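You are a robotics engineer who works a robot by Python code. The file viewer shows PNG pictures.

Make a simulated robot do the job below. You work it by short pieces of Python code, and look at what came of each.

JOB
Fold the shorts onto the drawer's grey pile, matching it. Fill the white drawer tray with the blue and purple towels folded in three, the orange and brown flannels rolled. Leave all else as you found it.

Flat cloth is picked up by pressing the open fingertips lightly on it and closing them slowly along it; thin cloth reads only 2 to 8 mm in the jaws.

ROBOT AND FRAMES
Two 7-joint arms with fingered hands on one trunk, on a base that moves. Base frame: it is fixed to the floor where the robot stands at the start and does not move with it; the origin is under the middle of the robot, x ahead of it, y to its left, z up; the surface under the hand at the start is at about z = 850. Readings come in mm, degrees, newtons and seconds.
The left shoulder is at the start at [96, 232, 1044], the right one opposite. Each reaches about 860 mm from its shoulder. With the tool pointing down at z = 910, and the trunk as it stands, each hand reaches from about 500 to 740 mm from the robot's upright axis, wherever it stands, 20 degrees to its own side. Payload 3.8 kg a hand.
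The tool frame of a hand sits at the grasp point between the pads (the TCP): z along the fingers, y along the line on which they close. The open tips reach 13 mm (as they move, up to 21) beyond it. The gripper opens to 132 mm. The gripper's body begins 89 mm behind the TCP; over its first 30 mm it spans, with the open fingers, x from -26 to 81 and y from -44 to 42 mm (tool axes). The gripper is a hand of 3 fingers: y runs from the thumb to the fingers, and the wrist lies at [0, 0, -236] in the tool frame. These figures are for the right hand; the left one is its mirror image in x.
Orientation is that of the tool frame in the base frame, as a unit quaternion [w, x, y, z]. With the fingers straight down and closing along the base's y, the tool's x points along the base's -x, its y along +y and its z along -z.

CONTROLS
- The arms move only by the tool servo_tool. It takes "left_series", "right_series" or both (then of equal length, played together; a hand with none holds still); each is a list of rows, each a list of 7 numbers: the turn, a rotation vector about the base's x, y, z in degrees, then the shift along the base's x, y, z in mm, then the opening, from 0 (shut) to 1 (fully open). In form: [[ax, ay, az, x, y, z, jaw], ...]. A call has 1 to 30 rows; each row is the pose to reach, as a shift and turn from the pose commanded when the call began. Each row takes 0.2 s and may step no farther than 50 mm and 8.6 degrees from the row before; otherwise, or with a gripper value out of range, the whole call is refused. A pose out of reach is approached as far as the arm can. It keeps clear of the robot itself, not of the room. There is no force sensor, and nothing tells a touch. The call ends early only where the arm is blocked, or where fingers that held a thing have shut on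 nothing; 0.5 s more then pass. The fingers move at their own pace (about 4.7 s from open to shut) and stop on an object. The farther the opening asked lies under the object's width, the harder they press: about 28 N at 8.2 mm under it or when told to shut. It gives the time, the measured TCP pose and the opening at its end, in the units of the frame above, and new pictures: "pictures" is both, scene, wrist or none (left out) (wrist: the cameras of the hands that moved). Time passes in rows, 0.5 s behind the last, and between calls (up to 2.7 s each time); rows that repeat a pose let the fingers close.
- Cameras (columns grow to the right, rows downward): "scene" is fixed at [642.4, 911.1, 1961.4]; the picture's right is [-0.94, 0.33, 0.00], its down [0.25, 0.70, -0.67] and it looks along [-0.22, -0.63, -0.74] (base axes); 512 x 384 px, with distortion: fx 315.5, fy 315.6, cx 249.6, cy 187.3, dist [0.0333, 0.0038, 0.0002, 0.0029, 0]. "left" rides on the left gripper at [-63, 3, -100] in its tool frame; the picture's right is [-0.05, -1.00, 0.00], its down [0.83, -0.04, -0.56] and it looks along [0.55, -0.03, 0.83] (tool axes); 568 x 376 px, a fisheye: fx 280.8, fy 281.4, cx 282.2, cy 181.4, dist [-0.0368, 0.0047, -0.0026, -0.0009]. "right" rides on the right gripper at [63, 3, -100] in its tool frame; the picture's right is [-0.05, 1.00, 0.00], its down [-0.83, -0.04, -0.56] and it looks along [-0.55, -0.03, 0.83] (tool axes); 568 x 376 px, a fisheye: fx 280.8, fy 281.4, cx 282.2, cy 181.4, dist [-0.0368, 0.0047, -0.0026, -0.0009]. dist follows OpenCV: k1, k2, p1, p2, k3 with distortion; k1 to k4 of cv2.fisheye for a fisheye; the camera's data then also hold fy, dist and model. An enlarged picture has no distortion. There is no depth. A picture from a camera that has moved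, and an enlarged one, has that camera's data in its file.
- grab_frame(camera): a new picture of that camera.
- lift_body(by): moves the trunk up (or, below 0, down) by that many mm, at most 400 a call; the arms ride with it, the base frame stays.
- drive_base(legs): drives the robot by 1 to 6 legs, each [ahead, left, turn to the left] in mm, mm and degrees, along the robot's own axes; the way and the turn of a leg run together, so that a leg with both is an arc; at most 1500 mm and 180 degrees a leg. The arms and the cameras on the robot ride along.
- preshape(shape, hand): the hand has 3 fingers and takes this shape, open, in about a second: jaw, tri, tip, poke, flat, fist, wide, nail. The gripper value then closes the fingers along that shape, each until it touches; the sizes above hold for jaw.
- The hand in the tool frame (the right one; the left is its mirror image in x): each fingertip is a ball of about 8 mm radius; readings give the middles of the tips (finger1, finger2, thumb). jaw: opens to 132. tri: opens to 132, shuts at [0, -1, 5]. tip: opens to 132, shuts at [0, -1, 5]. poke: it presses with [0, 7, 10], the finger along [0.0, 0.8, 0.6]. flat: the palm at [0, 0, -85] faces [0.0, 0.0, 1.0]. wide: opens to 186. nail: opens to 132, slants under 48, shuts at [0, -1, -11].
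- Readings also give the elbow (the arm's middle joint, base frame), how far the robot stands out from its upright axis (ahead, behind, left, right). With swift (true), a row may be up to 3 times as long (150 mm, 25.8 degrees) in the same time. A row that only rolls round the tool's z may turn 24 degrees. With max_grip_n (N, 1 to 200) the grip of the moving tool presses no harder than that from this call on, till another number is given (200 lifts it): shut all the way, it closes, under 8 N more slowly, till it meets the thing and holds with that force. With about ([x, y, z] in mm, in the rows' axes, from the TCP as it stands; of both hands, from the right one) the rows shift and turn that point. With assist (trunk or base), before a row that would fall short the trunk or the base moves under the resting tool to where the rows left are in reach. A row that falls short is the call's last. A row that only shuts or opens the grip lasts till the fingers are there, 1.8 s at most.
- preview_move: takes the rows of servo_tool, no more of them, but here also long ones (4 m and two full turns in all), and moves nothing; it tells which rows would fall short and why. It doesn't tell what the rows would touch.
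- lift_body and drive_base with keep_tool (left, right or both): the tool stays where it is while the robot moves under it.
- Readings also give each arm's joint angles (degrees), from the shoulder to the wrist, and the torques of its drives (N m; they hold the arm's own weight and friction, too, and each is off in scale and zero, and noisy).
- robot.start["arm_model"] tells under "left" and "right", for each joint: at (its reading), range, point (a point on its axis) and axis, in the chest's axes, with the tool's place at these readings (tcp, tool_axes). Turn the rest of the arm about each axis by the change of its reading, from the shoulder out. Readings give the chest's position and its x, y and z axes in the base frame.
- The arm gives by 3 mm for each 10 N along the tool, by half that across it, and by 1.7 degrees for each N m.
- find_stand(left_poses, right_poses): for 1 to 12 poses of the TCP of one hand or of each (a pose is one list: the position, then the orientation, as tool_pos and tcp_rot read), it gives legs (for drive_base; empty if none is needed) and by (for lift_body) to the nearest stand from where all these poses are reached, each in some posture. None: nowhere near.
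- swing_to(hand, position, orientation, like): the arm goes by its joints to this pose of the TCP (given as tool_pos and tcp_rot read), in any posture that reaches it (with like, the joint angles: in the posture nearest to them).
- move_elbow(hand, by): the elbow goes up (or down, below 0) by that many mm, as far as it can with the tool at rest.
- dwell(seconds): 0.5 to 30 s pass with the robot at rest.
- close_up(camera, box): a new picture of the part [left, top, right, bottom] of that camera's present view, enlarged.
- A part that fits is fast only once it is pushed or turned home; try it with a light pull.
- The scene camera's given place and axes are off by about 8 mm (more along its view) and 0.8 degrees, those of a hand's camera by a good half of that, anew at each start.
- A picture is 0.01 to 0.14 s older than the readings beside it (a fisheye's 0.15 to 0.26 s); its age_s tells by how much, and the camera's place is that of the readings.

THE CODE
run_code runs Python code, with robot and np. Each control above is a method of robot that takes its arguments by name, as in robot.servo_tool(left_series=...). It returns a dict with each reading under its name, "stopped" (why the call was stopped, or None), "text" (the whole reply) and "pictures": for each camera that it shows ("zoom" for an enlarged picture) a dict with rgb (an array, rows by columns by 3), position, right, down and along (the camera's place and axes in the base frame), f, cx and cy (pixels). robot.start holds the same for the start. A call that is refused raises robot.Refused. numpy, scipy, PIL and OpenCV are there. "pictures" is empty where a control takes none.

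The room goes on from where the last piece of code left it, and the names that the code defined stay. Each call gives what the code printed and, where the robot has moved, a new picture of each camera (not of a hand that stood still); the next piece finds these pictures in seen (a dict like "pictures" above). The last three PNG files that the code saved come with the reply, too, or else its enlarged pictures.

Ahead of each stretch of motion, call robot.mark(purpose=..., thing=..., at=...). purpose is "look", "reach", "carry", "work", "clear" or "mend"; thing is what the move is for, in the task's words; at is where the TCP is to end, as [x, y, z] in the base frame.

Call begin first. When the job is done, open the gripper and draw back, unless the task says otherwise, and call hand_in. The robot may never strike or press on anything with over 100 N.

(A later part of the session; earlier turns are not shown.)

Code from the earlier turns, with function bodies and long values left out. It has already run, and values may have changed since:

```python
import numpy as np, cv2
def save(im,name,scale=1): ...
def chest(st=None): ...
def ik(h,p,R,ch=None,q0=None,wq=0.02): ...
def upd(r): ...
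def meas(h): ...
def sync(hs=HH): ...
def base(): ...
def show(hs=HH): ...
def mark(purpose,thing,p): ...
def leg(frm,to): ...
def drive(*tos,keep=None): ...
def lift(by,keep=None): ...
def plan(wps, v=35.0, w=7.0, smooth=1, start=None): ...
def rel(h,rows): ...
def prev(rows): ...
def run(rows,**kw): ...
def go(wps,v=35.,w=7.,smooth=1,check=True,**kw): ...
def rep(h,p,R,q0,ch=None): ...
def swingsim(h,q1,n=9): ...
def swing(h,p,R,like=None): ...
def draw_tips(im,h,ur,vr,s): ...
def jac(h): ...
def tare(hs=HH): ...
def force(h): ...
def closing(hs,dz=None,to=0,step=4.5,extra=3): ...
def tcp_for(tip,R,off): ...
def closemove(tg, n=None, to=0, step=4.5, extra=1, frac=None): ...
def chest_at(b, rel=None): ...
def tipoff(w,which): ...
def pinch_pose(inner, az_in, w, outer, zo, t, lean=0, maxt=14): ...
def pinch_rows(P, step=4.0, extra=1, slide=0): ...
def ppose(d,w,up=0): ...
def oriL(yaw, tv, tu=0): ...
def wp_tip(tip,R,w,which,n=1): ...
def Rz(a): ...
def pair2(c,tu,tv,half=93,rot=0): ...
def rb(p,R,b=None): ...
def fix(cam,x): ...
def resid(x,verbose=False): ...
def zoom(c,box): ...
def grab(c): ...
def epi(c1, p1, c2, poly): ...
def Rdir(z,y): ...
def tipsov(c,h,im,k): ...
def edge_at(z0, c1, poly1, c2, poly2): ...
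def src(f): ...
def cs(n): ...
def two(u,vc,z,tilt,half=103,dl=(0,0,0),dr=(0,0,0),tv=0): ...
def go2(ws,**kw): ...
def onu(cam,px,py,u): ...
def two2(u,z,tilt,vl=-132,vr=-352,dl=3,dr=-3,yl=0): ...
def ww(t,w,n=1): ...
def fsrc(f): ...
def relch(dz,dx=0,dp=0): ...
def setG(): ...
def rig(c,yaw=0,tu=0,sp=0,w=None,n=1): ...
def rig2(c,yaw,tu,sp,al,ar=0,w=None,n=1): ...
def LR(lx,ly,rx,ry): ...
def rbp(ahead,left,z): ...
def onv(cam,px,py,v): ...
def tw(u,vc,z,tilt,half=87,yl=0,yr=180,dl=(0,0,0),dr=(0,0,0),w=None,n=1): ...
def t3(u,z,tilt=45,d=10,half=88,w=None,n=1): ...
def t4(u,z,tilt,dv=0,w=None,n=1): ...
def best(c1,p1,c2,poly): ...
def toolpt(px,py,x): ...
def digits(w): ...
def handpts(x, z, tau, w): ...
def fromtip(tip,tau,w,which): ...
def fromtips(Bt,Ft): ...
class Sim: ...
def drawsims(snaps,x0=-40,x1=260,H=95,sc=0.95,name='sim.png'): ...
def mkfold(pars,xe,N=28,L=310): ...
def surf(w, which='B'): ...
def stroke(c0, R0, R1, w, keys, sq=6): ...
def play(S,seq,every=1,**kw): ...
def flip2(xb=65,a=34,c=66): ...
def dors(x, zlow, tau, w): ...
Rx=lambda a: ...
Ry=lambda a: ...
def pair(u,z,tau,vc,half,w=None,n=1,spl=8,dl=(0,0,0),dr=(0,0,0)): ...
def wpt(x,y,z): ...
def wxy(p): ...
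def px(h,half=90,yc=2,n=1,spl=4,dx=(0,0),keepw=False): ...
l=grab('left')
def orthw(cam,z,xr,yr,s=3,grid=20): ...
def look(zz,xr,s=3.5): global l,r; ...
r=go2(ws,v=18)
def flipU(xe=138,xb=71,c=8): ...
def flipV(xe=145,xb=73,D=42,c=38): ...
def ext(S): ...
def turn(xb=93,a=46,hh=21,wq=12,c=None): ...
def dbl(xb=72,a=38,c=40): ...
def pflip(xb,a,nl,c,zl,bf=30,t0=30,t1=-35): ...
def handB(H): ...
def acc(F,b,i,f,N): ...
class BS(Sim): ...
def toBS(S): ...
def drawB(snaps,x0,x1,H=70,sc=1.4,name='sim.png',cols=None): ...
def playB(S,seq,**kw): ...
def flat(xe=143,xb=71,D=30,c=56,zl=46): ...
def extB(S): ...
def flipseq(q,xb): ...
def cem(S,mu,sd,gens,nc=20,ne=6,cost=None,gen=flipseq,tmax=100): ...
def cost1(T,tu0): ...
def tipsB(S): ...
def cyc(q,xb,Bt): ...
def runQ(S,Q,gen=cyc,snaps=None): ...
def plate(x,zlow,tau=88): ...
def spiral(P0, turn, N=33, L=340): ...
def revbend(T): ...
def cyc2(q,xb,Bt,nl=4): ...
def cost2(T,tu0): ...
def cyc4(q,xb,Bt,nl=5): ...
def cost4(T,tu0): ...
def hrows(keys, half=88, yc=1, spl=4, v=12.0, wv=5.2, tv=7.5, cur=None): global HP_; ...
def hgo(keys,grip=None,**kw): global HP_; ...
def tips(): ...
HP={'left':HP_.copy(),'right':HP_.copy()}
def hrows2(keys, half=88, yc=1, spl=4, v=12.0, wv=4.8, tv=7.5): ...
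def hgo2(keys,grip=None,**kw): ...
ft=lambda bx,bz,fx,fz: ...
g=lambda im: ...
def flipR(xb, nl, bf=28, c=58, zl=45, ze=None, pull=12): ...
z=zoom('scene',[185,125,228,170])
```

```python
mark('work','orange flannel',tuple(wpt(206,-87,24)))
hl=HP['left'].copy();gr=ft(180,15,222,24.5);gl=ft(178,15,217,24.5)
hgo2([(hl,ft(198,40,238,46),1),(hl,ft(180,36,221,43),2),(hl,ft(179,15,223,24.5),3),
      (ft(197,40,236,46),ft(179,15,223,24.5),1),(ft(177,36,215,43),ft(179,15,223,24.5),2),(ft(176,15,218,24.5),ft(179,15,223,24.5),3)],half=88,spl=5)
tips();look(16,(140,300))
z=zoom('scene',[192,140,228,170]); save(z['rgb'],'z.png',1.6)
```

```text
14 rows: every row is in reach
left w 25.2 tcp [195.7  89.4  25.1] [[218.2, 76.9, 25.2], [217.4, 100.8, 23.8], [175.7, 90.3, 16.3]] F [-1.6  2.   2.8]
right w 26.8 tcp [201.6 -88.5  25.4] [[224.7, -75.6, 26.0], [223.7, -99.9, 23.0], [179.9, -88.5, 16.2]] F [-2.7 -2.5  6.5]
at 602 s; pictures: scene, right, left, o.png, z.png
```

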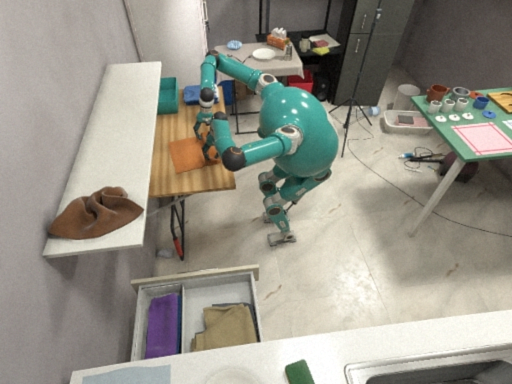

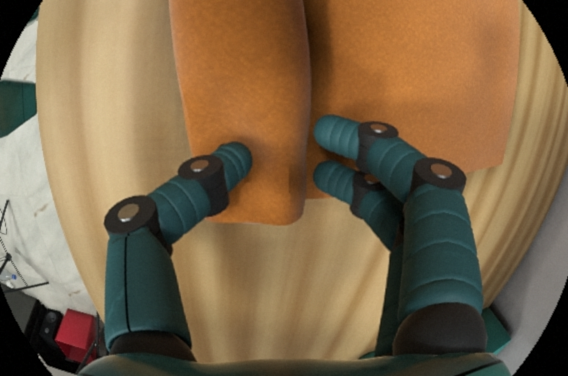

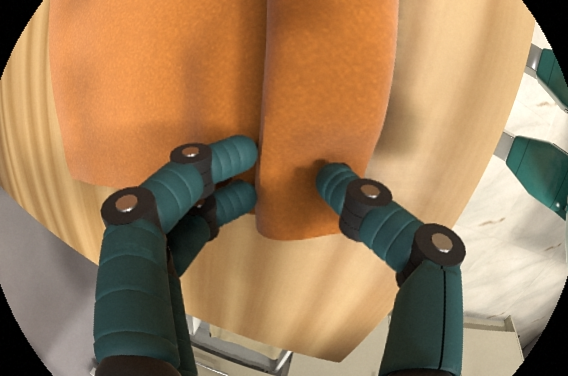

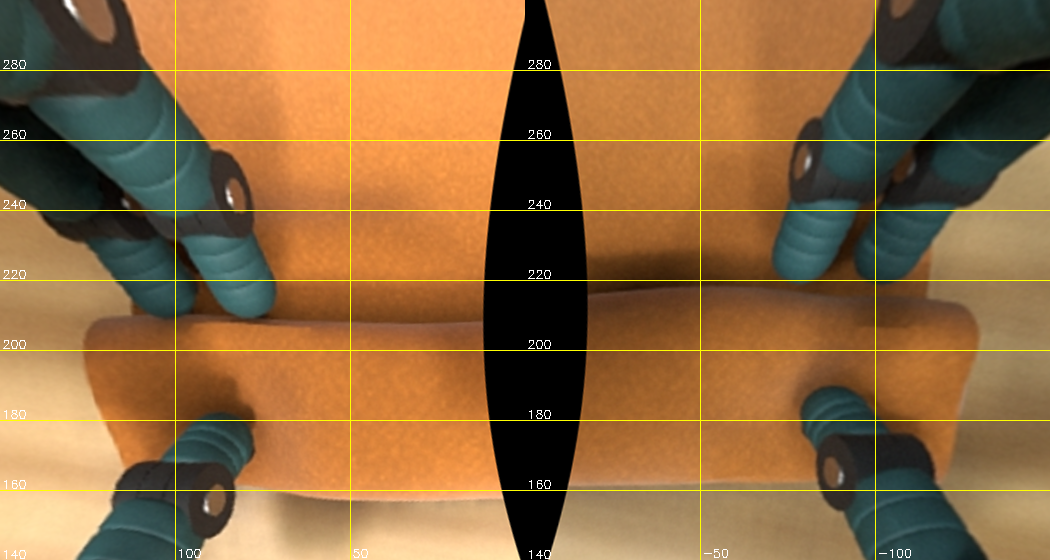

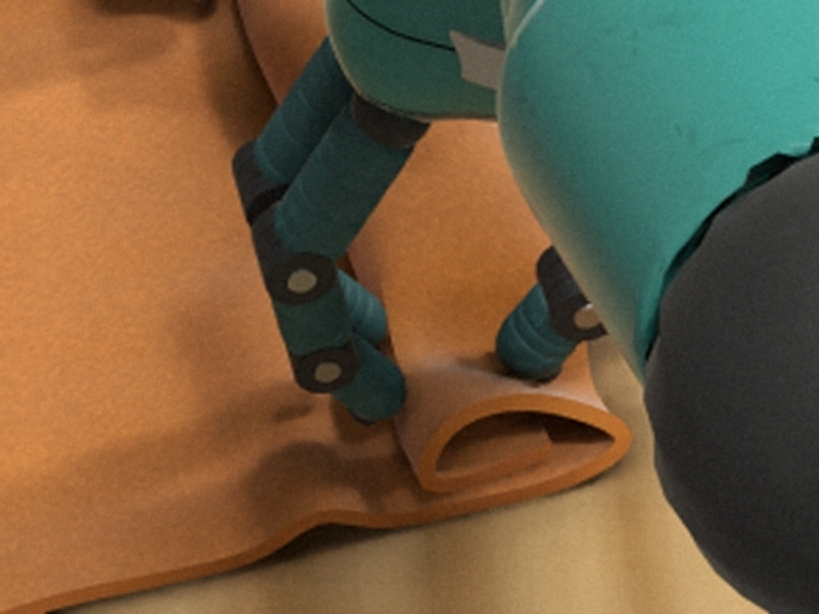

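```python
PARS=[(12.5,.45,.55,1,0,0),(13.5,.4,.5,1,0,0),(13.5,.45,.8,1.2,0,0),(14.5,.45,.7,1,0,0),(13,.5,1.0,1.2,0,0)]
S=BS(PARS,340,37);S.X[:]=spiral(92,430,N=37);S.H=np.tile(fromtips((60,70),(110,70)),(5,1)).astype(float);S.go(S.H,.8);print(ext(S),S.turn(),S.X[:,0,0].round());Sr=S.copy()
NM2='bf zF zB we pull z0 d2 z2 t2 d3 z3 t3 d4 z4 t4 zH'.split()
def flipH(q,xb,Bt,first=False,last=False):
    bf,zF,zB,we,pull,z0,d2,z2,t2,d3,z3,t3,d4,z4,t4,zH=q
    F0=np.array([xb+bf,zF]) if first else None
    if not first: F0=Bt[1]
    t=np.degrees(np.arcsin(np.clip((F0[1]-zB)/(17+we),0,.55)));h=fromtip(F0-[2,0],t,we,'F');x0=h[0];cl=lambda t:float(np.clip(t,-38,33))
    pre=[(fromtips((xb-15,30),F0+[0,14]),.1),(fromtips((xb-15,9),F0),.2)] if first else [(fromtips((xb-15,9),F0),.15)]
    z4=max(z4,25);e=[x0+d4,z4,cl(t4),8];Be=handpts(*e)[0][3];zH=max(zH,Be[1]-4);Bh=np.array([Be[0],zH])
    seq=pre+[(h,.4),(h[:3]+[0],.15),((x0-pull,z0,8,0),.2),((x0+d2,z2,cl(t2),0),.25),((x0+d3,z3,cl(t3),0),.2),(e[:3]+[0],.2),(fromtips(Bh,Bh+[38,-7]),.3)]
    if last: return seq+[(fromtips(Bh+[0,30],Bh+[45,30]),.2),(fromtips(Bh+[0,30],Bh+[45,30]),.6)]
    Fh=Bh+[13,-2]
    return seq+[(fromtip(Bh,33,22,'B'),.15),(fromtip(Bh,33,-4,'B'),.25),(fromtip(Fh,-10,-4,'F'),.15),(fromtip(Fh,-24,18,'F'),.2),(fromtip(Fh,-12,38,'F'),.15)]
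def runQ(S,Q,gen=None,snaps=None):
    xb,_,_=extB(S);Bt,Ft=tipsB(S);seqs=[gen(q,x,(b_,f_)) for q,x,b_,f_ in zip(Q,xb,Bt,Ft)]
    for k in range(len(seqs[0])):
        S.go([s_[k][0] for s_ in seqs],seqs[0][k][1])
        if snaps is not None: snaps.append(S.copy())
    return S
g3=lambda q,xb,Bt:flipH(q,xb,Bt,first=True)
def cost3(T,tu0):
    xb,xf,H=extB(T);Bt,Ft=tipsB(T);return np.maximum(0,535-T.turn())*.3+(xf-xb)*.8+.15*revbend(T)+.5*np.maximum(0,Ft[:,0]+6-xf)+.4*np.maximum(0,xb+30-T.X[:,0,0])
mu3=[34,19,10.5,6, 8,32, 20,42,-18, 38,37,-33, 48,28,-37, 26]
sd3=[3,.7,1,2, 4,3, 5,4,6, 5,4,4, 6,2,2, 1.5]
mu3,sd3=cem(Sr,mu3,sd3,11,nc=24,ne=5,cost=cost3,gen=g3,tmax=95)
print(dict(zip(NM2,[float(x) for x in mu3.round()])))
sn=[];S=runQ(Sr.copy(),[mu3]*5,gen=g3,snaps=sn);drawB([sn[i] for i in (1,3,4,5,6,7,8,10,11,13)],50,230,sc=1.55,H=60);print(ext(S));Sr3=S.copy()
```

```text
[(69, 122, 19, 311), (64, 115, 22, 311), (64, 115, 22, 311), (66, 117, 24, 311), (64, 117, 21, 311)] [360. 360. 360. 360. 360.] [82. 83. 82. 83. 82.]
0 mean-cand 45 best 44 med 55 7
1 mean-cand 56 best 45 med 56 14
2 mean-cand 45 best 44 med 49 22
3 mean-cand 44 best 44 med 49 30
4 mean-cand 45 best 45 med 48 38
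5 mean-cand 45 best 45 med 47 45
6 mean-cand 47 best 44 med 47 53
7 mean-cand 46 best 45 med 47 60
8 mean-cand 46 best 43 med 46 67
9 mean-cand 51 best 44 med 50 73
10 mean-cand 58 best 43 med 47 81
{'bf': 35.0, 'zF': 19.0, 'zB': 8.0, 'we': 6.0, 'pull': 13.0, 'z0': 35.0, 'd2': 22.0, 'z2': 41.0, 't2': -19.0, 'd3': 36.0, 'z3': 40.0, 't3': -28.0, 'd4': 58.0, 'z4': 27.0, 't4': -39.0, 'zH': 26.0}
[(106, 162, 20, 306), (100, 151, 21, 308), (101, 155, 21, 309), (103, 163, 22, 300), (100, 151, 24, 317)]
at 602 s; pictures: sim.png
```

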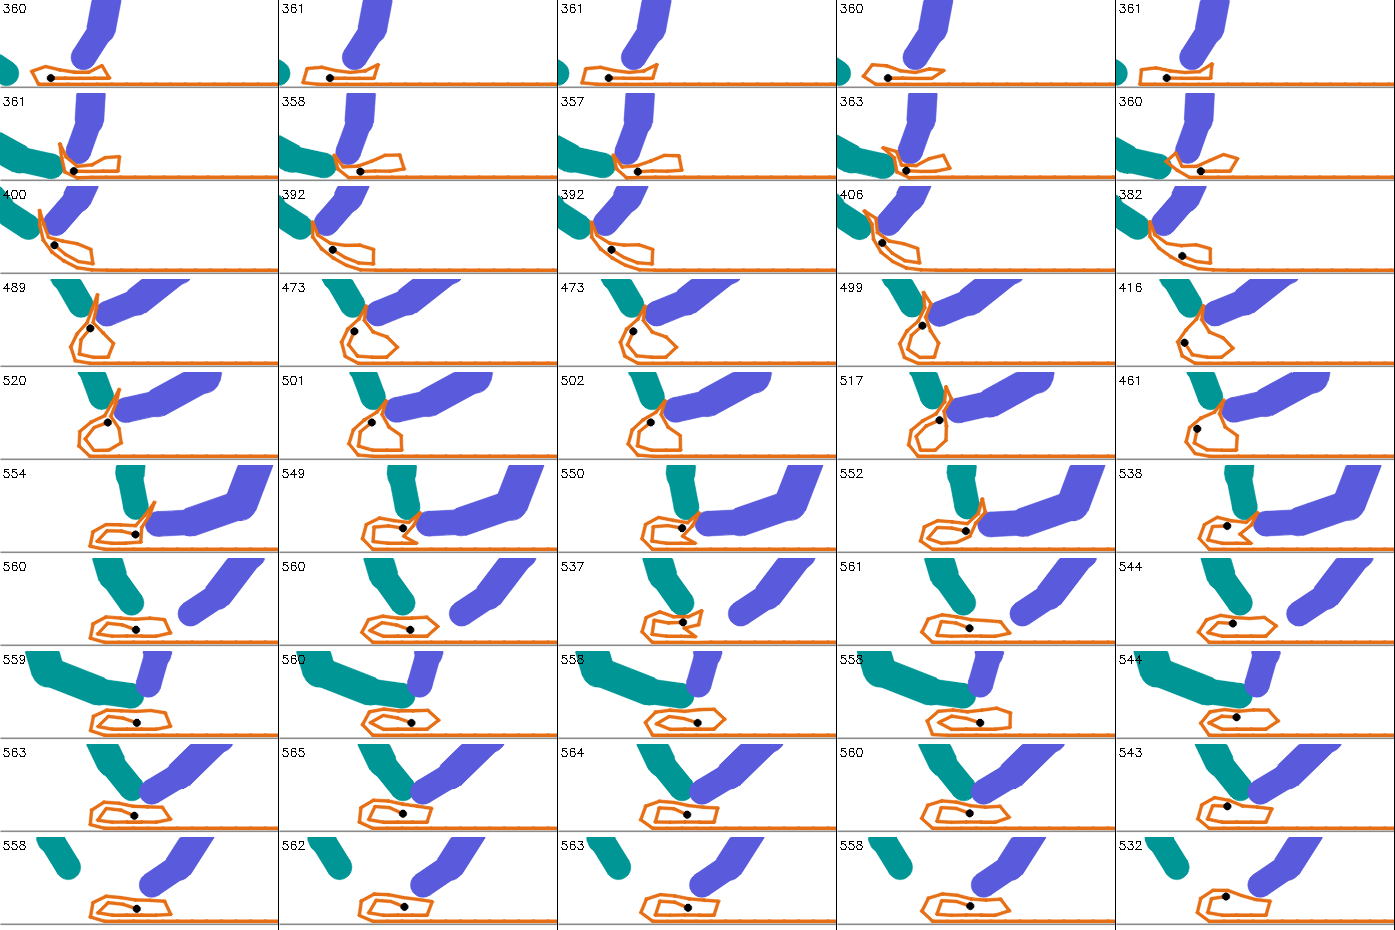

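```python
xb=65
sq=[(fromtips((xb-14,30),(xb+64,34)),.1),(fromtips((xb-12,9),(xb+62,13)),.2),(fromtips((xb-8,9),(xb+48,13)),.3),(fromtips((xb-8,9),(xb+36,13)),.3),(fromtips((xb-8,10),(xb+26,13)),.3),(fromtips((xb-6,12),(xb+56,13)),.4),(fromtips((xb-6,50),(xb+56,50)),.2),(fromtips((xb-6,50),(xb+56,50)),.6)]
S=playB(Sr.copy(),sq,x0=30,x1=210,sc=1.55,H=60,name='s1.png');print(ext(S),S.X[:,0,0].round())
sq2=sq[:5]+[(fromtips((xb+4,26),(xb+34,15)),.3),(fromtips((xb+20,33),(xb+50,14)),.3),(fromtips((xb+34,26),(xb+70,15)),.3),(fromtips((xb+44,24),(xb+84,25)),.3),(fromtips((xb+44,60),(xb+84,60)),.2),(fromtips((xb+44,60),(xb+84,60)),.6)]
S=playB(Sr.copy(),sq2,x0=30,x1=210,sc=1.55,H=55,name='s2.png');print(ext(S),S.X[:,0,0].round())
```

```text
[(56, 102, 21, 311), (38, 77, 24, 311), (59, 104, 23, 311), (65, 112, 25, 311), (58, 104, 22, 311)] [72. 59. 72. 77. 71.]
[(83, 130, 24, 311), (78, 136, 21, 311), (64, 128, 19, 311), (64, 133, 20, 311), (74, 142, 18, 311)] [112.  95. 107. 120. 112.]
at 602 s; pictures: s1.png, s2.png
```

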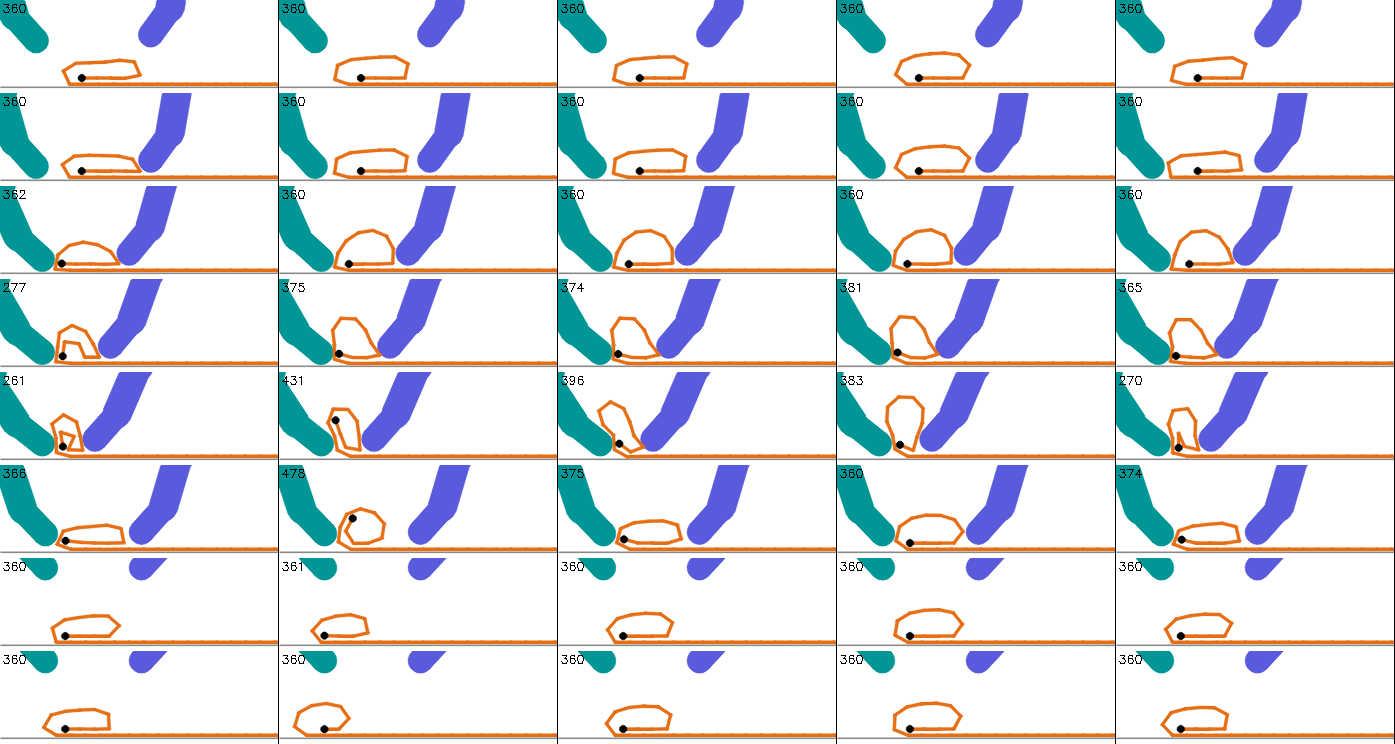

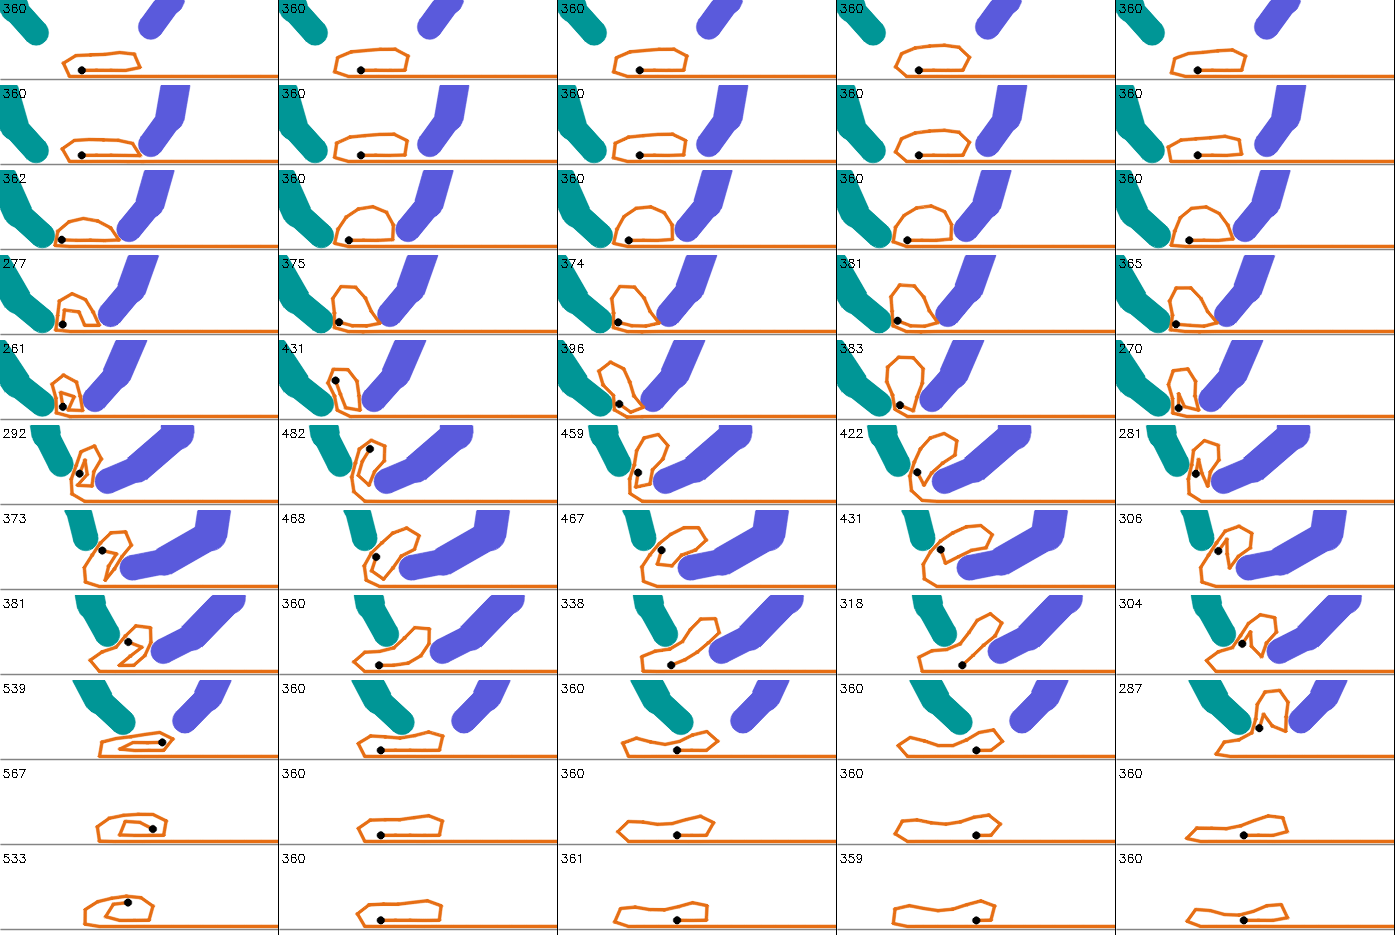

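```python
mark('mend','orange flannel',tuple(wpt(175,-87,17)))
hgo2([(ft(170,34,222,28),ft(173,34,228,28),2),(ft(146,28,222,24),ft(149,28,228,24),3),(ft(145,9,222,14),ft(148,9,228,14),2)],half=88,spl=5)
hgo2([(ft(151,9,193,14),ft(154,9,197,14),7)],half=88,spl=5,grip=2)
tips();look(16,(120,280))
z=zoom('scene',[192,140,228,170]); save(z['rgb'],'z.png',1.6)
```

```text
10 rows: every row is in reach
8 rows: every row is in reach
left w 34.5 tcp [171.6  89.4  16.9] [[197.6, 76.8, 16.2], [198.3, 100.5, 14.1], [147.4, 89.2, 9.7]] F [-0.8 -0.3  0.4]
right w 43.5 tcp [175.9 -88.3  18.2] [[205.5, -75.4, 17.3], [206.5, -98.9, 15.4], [147.5, -88.2, 12.0]] F [-3.  -3.2  9.3]
at 606 s; pictures: scene, right, left, o.png, z.png
```

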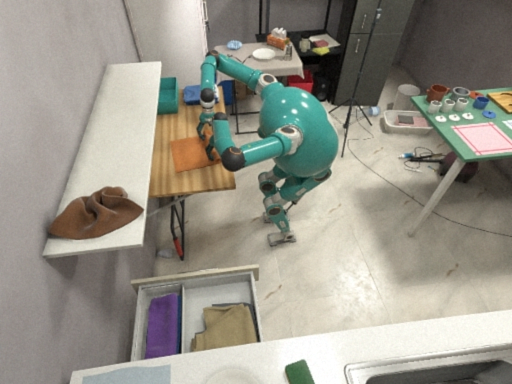

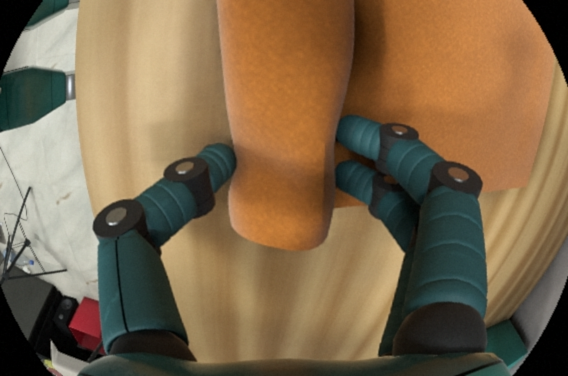

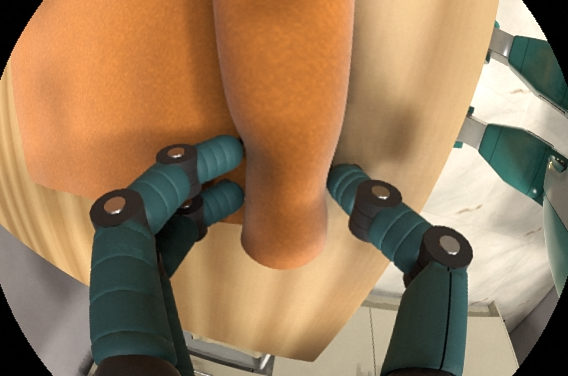

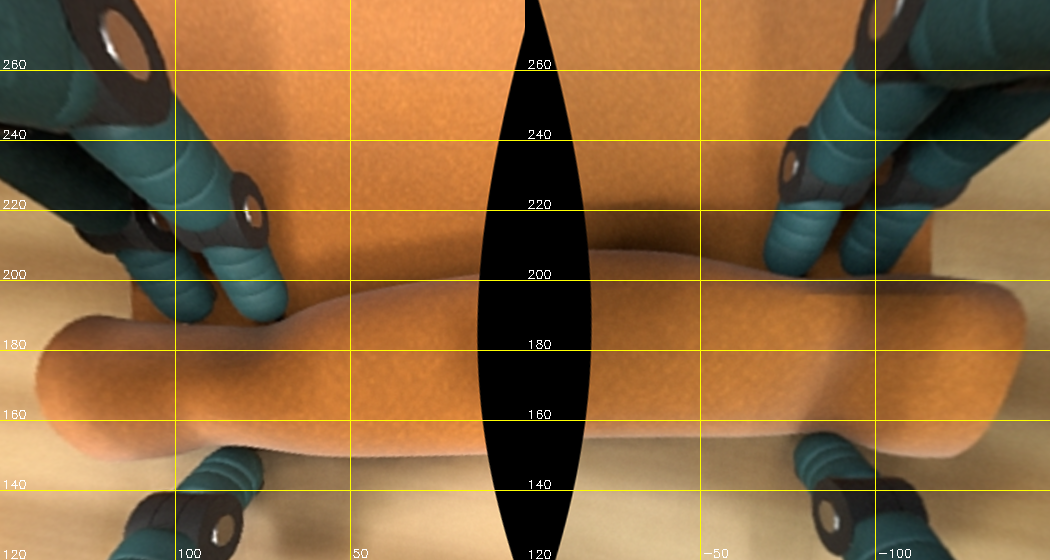

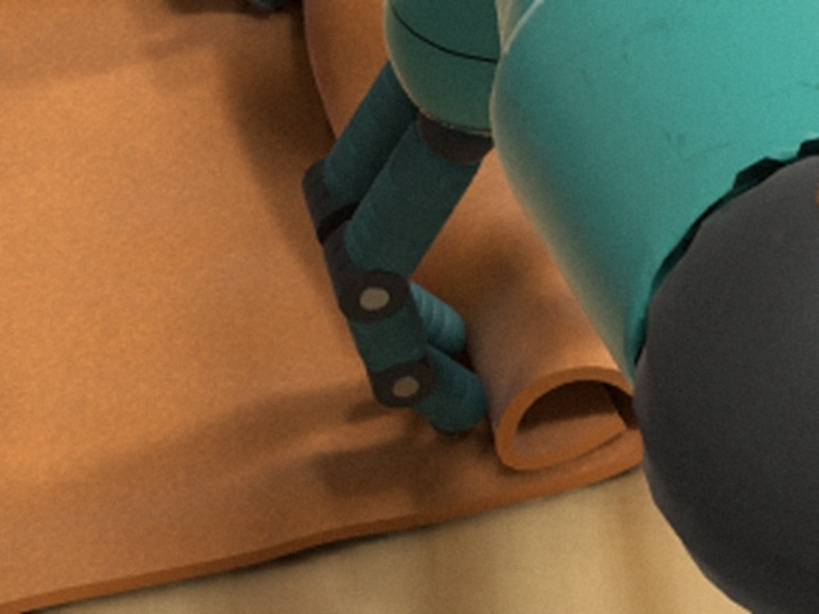

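```python
import time
for f in [ft,fromtip,dors,px,hgo2,tips,look,go2,wpt,wxy]:
    try: print(fsrc(f))
    except Exception as e: print(f,e)
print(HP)
tips()
```

```text
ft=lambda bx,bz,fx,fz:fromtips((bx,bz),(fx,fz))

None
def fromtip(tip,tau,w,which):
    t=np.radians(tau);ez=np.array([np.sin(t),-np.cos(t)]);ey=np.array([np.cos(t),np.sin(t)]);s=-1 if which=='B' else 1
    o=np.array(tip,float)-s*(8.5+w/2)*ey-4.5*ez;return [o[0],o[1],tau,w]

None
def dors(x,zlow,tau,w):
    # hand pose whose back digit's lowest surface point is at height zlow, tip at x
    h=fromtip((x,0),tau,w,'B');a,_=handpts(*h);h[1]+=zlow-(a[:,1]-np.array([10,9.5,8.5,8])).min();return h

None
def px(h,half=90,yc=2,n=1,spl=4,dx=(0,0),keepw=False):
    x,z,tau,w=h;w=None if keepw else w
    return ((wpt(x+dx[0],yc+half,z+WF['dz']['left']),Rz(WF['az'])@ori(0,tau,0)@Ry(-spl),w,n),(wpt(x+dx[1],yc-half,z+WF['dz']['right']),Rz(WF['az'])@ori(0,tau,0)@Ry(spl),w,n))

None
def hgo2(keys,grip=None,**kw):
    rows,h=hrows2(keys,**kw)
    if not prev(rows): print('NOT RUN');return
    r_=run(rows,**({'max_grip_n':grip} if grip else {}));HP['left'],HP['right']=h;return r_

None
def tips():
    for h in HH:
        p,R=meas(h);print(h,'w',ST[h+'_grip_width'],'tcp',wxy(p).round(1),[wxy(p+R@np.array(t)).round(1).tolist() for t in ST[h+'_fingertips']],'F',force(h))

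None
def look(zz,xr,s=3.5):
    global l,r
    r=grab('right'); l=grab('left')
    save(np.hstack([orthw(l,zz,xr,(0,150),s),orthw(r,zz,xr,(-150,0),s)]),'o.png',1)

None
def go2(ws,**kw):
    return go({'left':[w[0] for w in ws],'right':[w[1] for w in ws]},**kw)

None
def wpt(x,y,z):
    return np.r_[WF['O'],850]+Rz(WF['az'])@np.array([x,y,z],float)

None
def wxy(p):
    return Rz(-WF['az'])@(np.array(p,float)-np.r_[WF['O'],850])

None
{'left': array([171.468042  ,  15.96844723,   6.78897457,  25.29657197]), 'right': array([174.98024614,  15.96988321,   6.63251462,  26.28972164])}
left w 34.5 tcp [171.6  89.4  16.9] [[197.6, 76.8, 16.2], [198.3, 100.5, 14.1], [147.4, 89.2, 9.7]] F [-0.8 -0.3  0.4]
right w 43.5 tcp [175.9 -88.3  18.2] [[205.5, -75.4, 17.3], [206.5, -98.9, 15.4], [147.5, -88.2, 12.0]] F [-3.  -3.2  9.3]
at 606 s; pictures: none, as the robot has not moved
```

```python
print(fsrc(hrows2)); print(fsrc(fromtips)); print(fsrc(run)); print(fsrc(prev)); print(fsrc(zoom)); print(fsrc(save))
look(20,(110,260))
z=zoom('scene',[170,125,240,185]); save(z,'z.png',1)
save(np.hstack([l['rgb'],r['rgb']]),'h.png',1.5)
```

```text
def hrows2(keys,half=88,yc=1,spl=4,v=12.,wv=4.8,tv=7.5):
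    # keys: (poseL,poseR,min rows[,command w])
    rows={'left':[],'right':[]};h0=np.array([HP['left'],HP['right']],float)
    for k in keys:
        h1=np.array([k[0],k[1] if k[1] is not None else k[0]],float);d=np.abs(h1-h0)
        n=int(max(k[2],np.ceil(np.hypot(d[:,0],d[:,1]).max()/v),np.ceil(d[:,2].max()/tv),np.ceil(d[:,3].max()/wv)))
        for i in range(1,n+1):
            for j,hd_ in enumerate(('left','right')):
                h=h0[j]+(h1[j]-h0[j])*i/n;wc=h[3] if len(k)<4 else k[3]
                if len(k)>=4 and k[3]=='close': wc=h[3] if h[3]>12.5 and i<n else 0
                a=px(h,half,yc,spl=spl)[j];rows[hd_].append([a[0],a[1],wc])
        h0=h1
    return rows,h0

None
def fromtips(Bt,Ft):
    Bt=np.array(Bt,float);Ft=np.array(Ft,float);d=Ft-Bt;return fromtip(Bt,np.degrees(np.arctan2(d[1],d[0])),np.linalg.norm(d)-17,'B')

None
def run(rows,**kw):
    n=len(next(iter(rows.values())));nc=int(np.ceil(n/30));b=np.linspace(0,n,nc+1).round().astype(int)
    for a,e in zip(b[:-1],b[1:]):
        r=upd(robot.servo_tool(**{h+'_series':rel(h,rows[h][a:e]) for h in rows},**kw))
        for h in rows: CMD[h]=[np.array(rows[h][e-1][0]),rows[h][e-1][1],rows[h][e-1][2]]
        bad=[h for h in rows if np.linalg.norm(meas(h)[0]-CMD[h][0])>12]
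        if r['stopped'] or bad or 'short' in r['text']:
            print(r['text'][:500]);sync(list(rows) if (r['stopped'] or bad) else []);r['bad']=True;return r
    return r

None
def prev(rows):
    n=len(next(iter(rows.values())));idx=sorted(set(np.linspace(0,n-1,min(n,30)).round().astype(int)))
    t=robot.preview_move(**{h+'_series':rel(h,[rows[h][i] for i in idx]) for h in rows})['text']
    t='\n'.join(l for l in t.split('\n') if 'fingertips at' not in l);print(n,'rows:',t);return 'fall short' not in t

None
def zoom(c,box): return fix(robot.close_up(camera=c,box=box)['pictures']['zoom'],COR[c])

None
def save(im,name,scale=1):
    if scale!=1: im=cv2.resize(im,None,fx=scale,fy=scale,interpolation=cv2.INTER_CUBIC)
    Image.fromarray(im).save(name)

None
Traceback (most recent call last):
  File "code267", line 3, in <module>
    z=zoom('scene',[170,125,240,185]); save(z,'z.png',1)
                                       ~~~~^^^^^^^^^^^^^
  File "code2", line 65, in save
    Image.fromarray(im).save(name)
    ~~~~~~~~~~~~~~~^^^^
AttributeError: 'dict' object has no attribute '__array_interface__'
at 606 s; pictures: o.png
```

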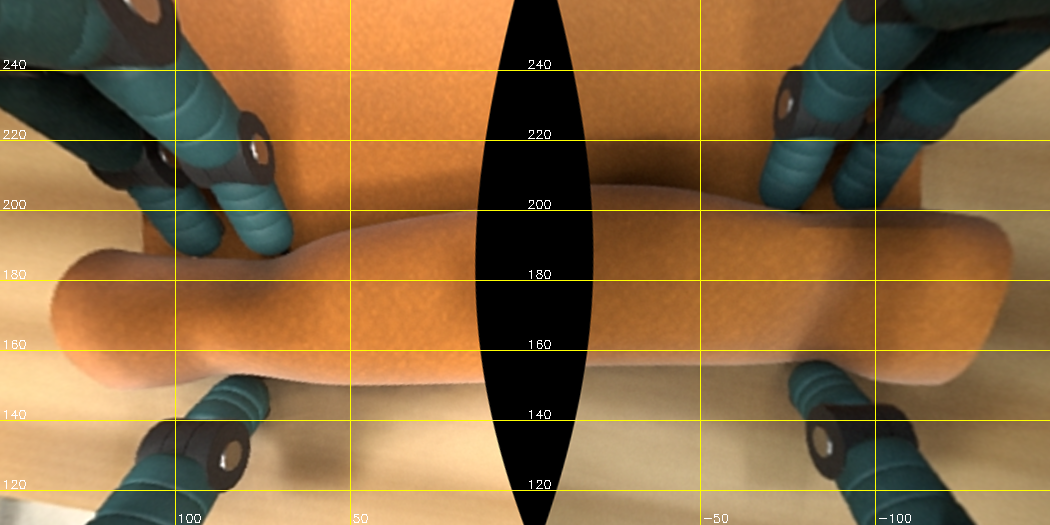

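```python
z=zoom('scene',[170,125,240,185]); save(z['rgb'],'z.png',1)
z=zoom('scene',[192,140,228,170]); save(z['rgb'],'z2.png',1)
save(np.hstack([l['rgb'],r['rgb']]),'h.png',1.5)
for n in ['BS','spiral','playB','cem','flipH','ext','handpts']:
    try: print(fsrc(globals()[n]))
    except Exception as e: print(n,'ERR',e)
```

```text
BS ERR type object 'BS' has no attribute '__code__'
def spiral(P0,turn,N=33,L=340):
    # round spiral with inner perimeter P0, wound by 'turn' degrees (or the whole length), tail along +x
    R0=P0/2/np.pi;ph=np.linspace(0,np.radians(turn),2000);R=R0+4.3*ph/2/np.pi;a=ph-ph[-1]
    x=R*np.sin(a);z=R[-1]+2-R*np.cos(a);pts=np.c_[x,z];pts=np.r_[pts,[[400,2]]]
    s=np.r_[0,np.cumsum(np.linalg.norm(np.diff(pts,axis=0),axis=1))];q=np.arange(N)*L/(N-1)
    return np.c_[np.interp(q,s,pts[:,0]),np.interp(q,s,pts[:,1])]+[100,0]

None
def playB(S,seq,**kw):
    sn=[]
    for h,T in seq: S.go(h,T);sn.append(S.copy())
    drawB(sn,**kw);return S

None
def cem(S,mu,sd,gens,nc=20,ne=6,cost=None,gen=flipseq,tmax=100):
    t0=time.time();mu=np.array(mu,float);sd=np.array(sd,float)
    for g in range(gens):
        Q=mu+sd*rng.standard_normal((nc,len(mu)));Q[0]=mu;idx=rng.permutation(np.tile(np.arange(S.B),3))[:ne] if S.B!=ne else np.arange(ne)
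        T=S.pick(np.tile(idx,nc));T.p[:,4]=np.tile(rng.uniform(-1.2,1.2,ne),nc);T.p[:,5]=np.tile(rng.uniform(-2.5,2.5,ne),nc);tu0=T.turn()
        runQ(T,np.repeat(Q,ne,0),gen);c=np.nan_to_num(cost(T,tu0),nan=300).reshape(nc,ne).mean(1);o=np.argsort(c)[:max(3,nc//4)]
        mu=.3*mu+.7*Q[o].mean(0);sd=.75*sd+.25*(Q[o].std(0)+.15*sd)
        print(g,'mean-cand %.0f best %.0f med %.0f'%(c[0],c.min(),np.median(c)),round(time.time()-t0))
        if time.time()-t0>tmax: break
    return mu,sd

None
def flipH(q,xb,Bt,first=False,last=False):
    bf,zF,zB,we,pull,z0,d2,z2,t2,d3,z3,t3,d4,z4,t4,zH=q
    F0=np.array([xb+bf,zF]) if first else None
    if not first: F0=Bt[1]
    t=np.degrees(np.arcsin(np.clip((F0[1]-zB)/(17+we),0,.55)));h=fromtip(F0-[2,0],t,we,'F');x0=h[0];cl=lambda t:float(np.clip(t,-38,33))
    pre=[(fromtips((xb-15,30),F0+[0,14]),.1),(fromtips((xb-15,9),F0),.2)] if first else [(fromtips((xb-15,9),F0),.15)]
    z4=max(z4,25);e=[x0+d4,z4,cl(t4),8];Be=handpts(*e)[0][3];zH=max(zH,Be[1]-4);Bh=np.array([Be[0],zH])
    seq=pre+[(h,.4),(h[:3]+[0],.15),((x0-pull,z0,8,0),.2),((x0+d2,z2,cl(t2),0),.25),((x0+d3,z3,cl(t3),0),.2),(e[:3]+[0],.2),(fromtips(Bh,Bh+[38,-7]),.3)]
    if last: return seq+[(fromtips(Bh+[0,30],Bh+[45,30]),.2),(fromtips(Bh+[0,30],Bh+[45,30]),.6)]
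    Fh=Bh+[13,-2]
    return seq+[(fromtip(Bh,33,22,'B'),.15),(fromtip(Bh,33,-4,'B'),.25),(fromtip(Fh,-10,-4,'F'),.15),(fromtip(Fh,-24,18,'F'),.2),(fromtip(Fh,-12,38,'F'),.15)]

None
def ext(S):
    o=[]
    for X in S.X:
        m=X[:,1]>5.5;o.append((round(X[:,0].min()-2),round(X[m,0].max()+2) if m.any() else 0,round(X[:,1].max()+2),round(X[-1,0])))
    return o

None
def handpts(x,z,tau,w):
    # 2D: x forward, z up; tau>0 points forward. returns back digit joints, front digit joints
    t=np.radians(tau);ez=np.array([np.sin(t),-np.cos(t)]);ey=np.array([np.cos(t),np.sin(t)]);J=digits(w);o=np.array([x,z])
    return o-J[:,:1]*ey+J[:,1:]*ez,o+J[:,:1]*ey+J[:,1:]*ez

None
at 606 s; pictures: z.png, z2.png, h.png
```

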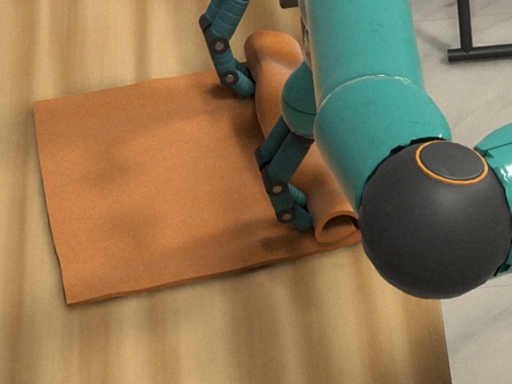

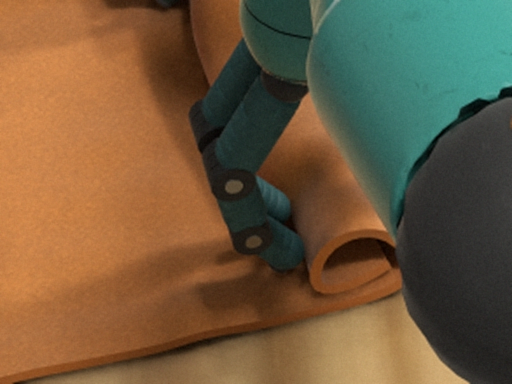

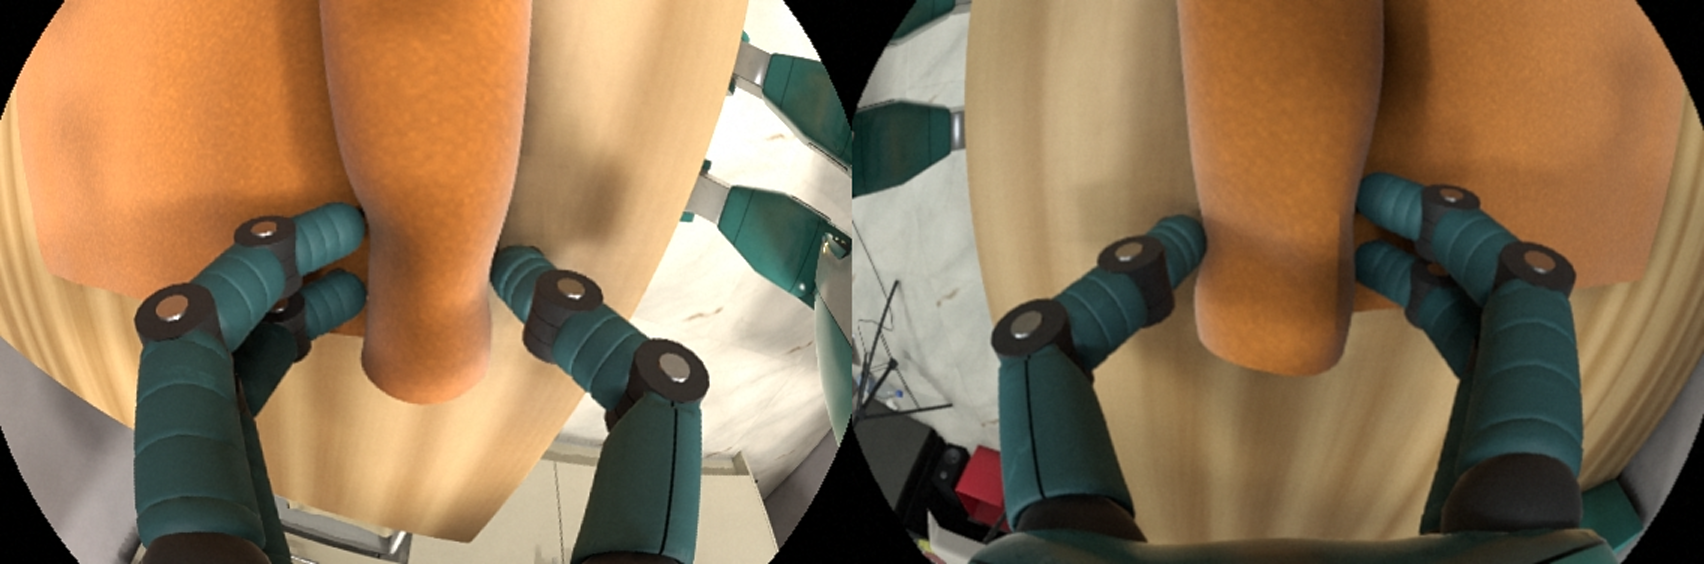

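```python
mark('work','orange flannel',tuple(wpt(170,0,17)))
xbL,xbR=151,154
HP['left']=np.array(fromtips((147.4,9.2),(198,14.6)));HP['right']=np.array(fromtips((147.5,10),(206,15)))
HP['left'][2]=HP['right'][2]=6.7
print(HP)
keys=[(ft(144,12,203,23),ft(145,12,208,23),2),
      (ft(140,25,195,46),ft(142,25,199,46),2),
      (ft(xbL-14,21,xbL+30,41),ft(xbR-14,21,xbR+30,41),2),
      (ft(xbL-14,9,xbL+30,18.8),ft(xbR-14,9,xbR+30,18.8),3)]
hgo2(keys,half=88,spl=5,grip=2)
tips();look(15,(110,260))
save(zoom('scene',[192,140,228,170])['rgb'],'z2.png',1)
```

```text
{'left': array([172.22247442,  16.37459153,   6.7       ,  33.88732652]), 'right': array([176.3667818 ,  16.98365295,   6.7       ,  41.7132864 ])}
10 rows: every row is in reach
left w 29.5 tcp [158.2  89.3  19.6] [[181.7, 76.8, 20.4], [181.5, 101.5, 18.5], [136.8, 88.9, 10.4]] F [ 0.9 -5.9 -2.9]
right w 29.8 tcp [162.8 -88.5  20. ] [[187.2, -76.3, 21.3], [187.9, -100.2, 19.5], [144.3, -88.5, 11.0]] F [-3.4 -4.2  9.9]
at 609 s; pictures: scene, right, left, o.png, z2.png
```

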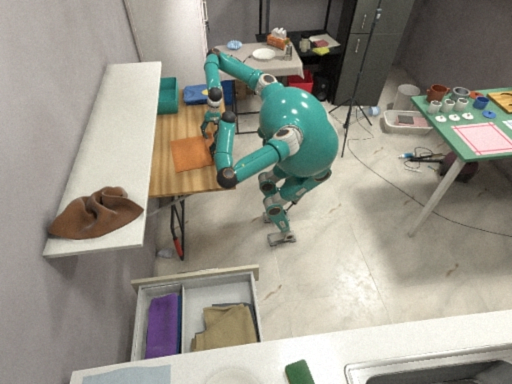

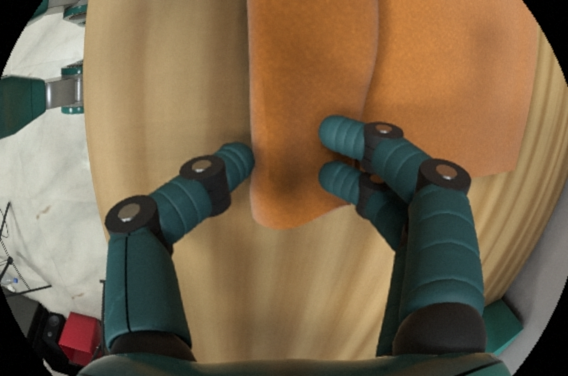

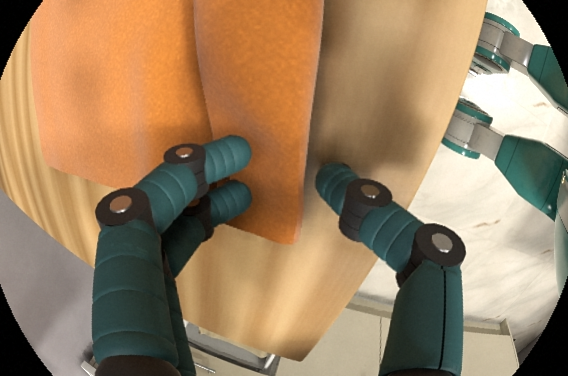

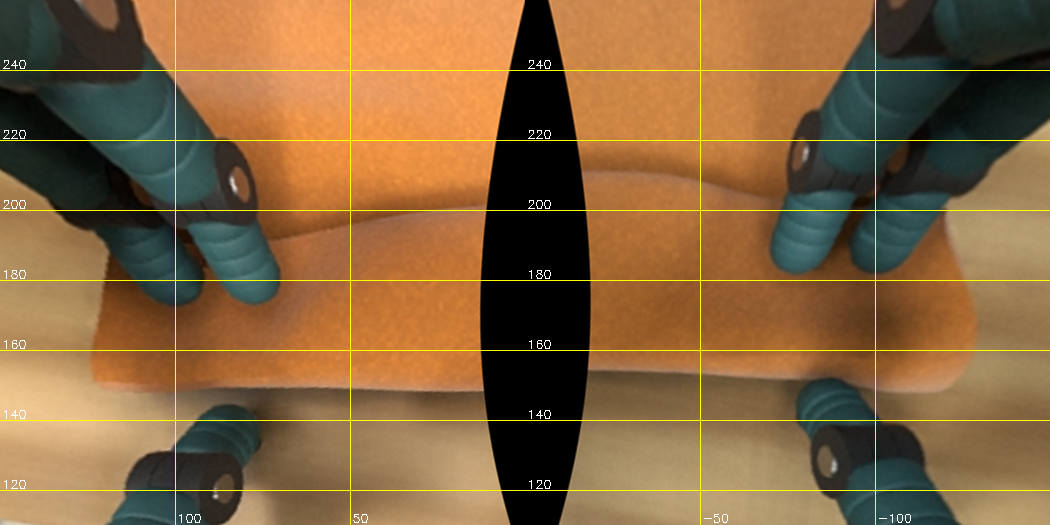

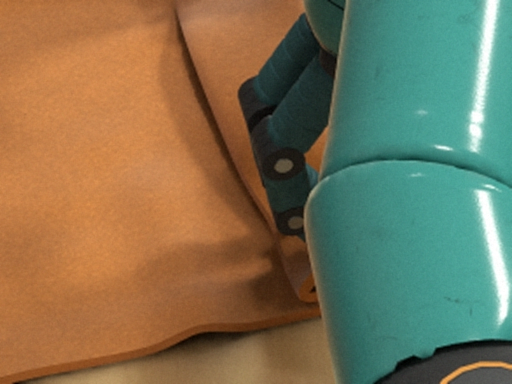

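```python
keys=[(ft(160,10.5,180,18.8),ft(163,10.5,183,18.8),6,'close'),(ft(160,10.5,180,18.8),ft(163,10.5,183,18.8),3,0)]
hgo2(keys,half=88,spl=5,grip=16)
print(HP);tips();look(20,(110,260))
save(zoom('scene',[192,140,228,170])['rgb'],'z2.png',1)
```

```text
9 rows: every row is in reach
{'left': array([168.27513496,  18.80630131,  22.53845004,   4.65386801]), 'right': array([171.27513496,  18.80630131,  22.53845004,   4.65386801])}
left w 8.5 tcp [168.4  89.6  20.2] [[178.7, 77.0, 21.2], [179.8, 101.0, 18.8], [162.6, 88.7, 16.7]] F [-2.1 -4.7  1.6]
right w 11.0 tcp [173.  -87.7  20.3] [[185.4, -74.8, 21.9], [187.1, -99.6, 20.3], [168.2, -88.1, 16.9]] F [-4.6 -2.7 10.6]
at 612 s; pictures: scene, right, left, o.png, z2.png
```

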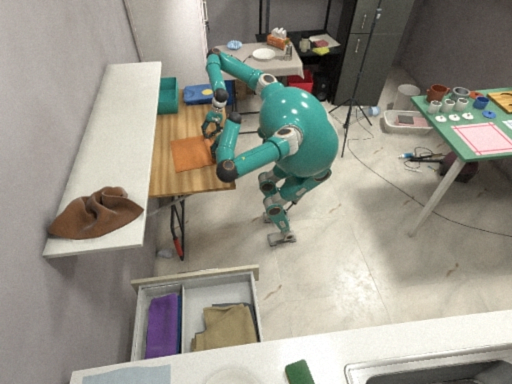

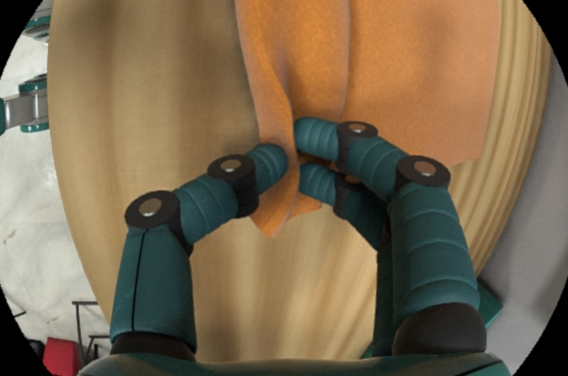

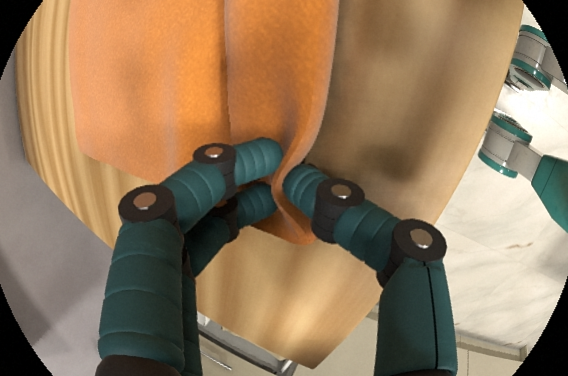

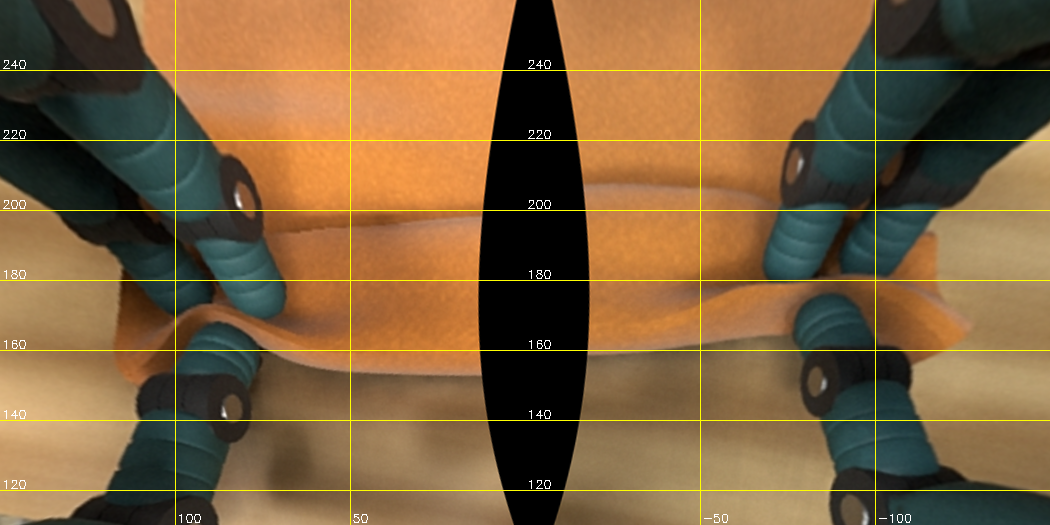

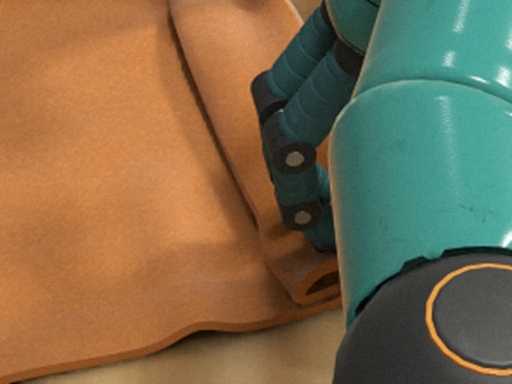

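```python
xL,xR=168.3,172
def K(dx,z,t,n=2,w=4.6): return ([xL+dx,z,t,w],[xR+dx,z,t,w],n,0)
keys=[K(-7,31,8),K(6,39,-6),K(22,41,-19),K(36,38,-30)]
hgo2(keys,half=88,spl=5)
print(HP);tips();look(25,(130,280))
save(zoom('scene',[185,135,228,172])['rgb'],'z2.png',1)
```

```text
8 rows: every row is in reach
{'left': array([204.3,  38. , -30. ,   4.6]), 'right': array([208. ,  38. , -30. ,   4.6])}
left w 7.0 tcp [204.7  89.2  38.9] [[210.5, 76.7, 32.5], [209.5, 101.0, 30.3], [196.0, 89.7, 42.1]] F [ 1.  -7.2 -7.9]
right w 6.0 tcp [208.9 -88.5  38.1] [[214.8, -75.6, 31.4], [215.0, -99.2, 29.4], [200.6, -87.4, 39.4]] F [-1.   0.3 -7.7]
at 614 s; pictures: scene, right, left, o.png, z2.png
```

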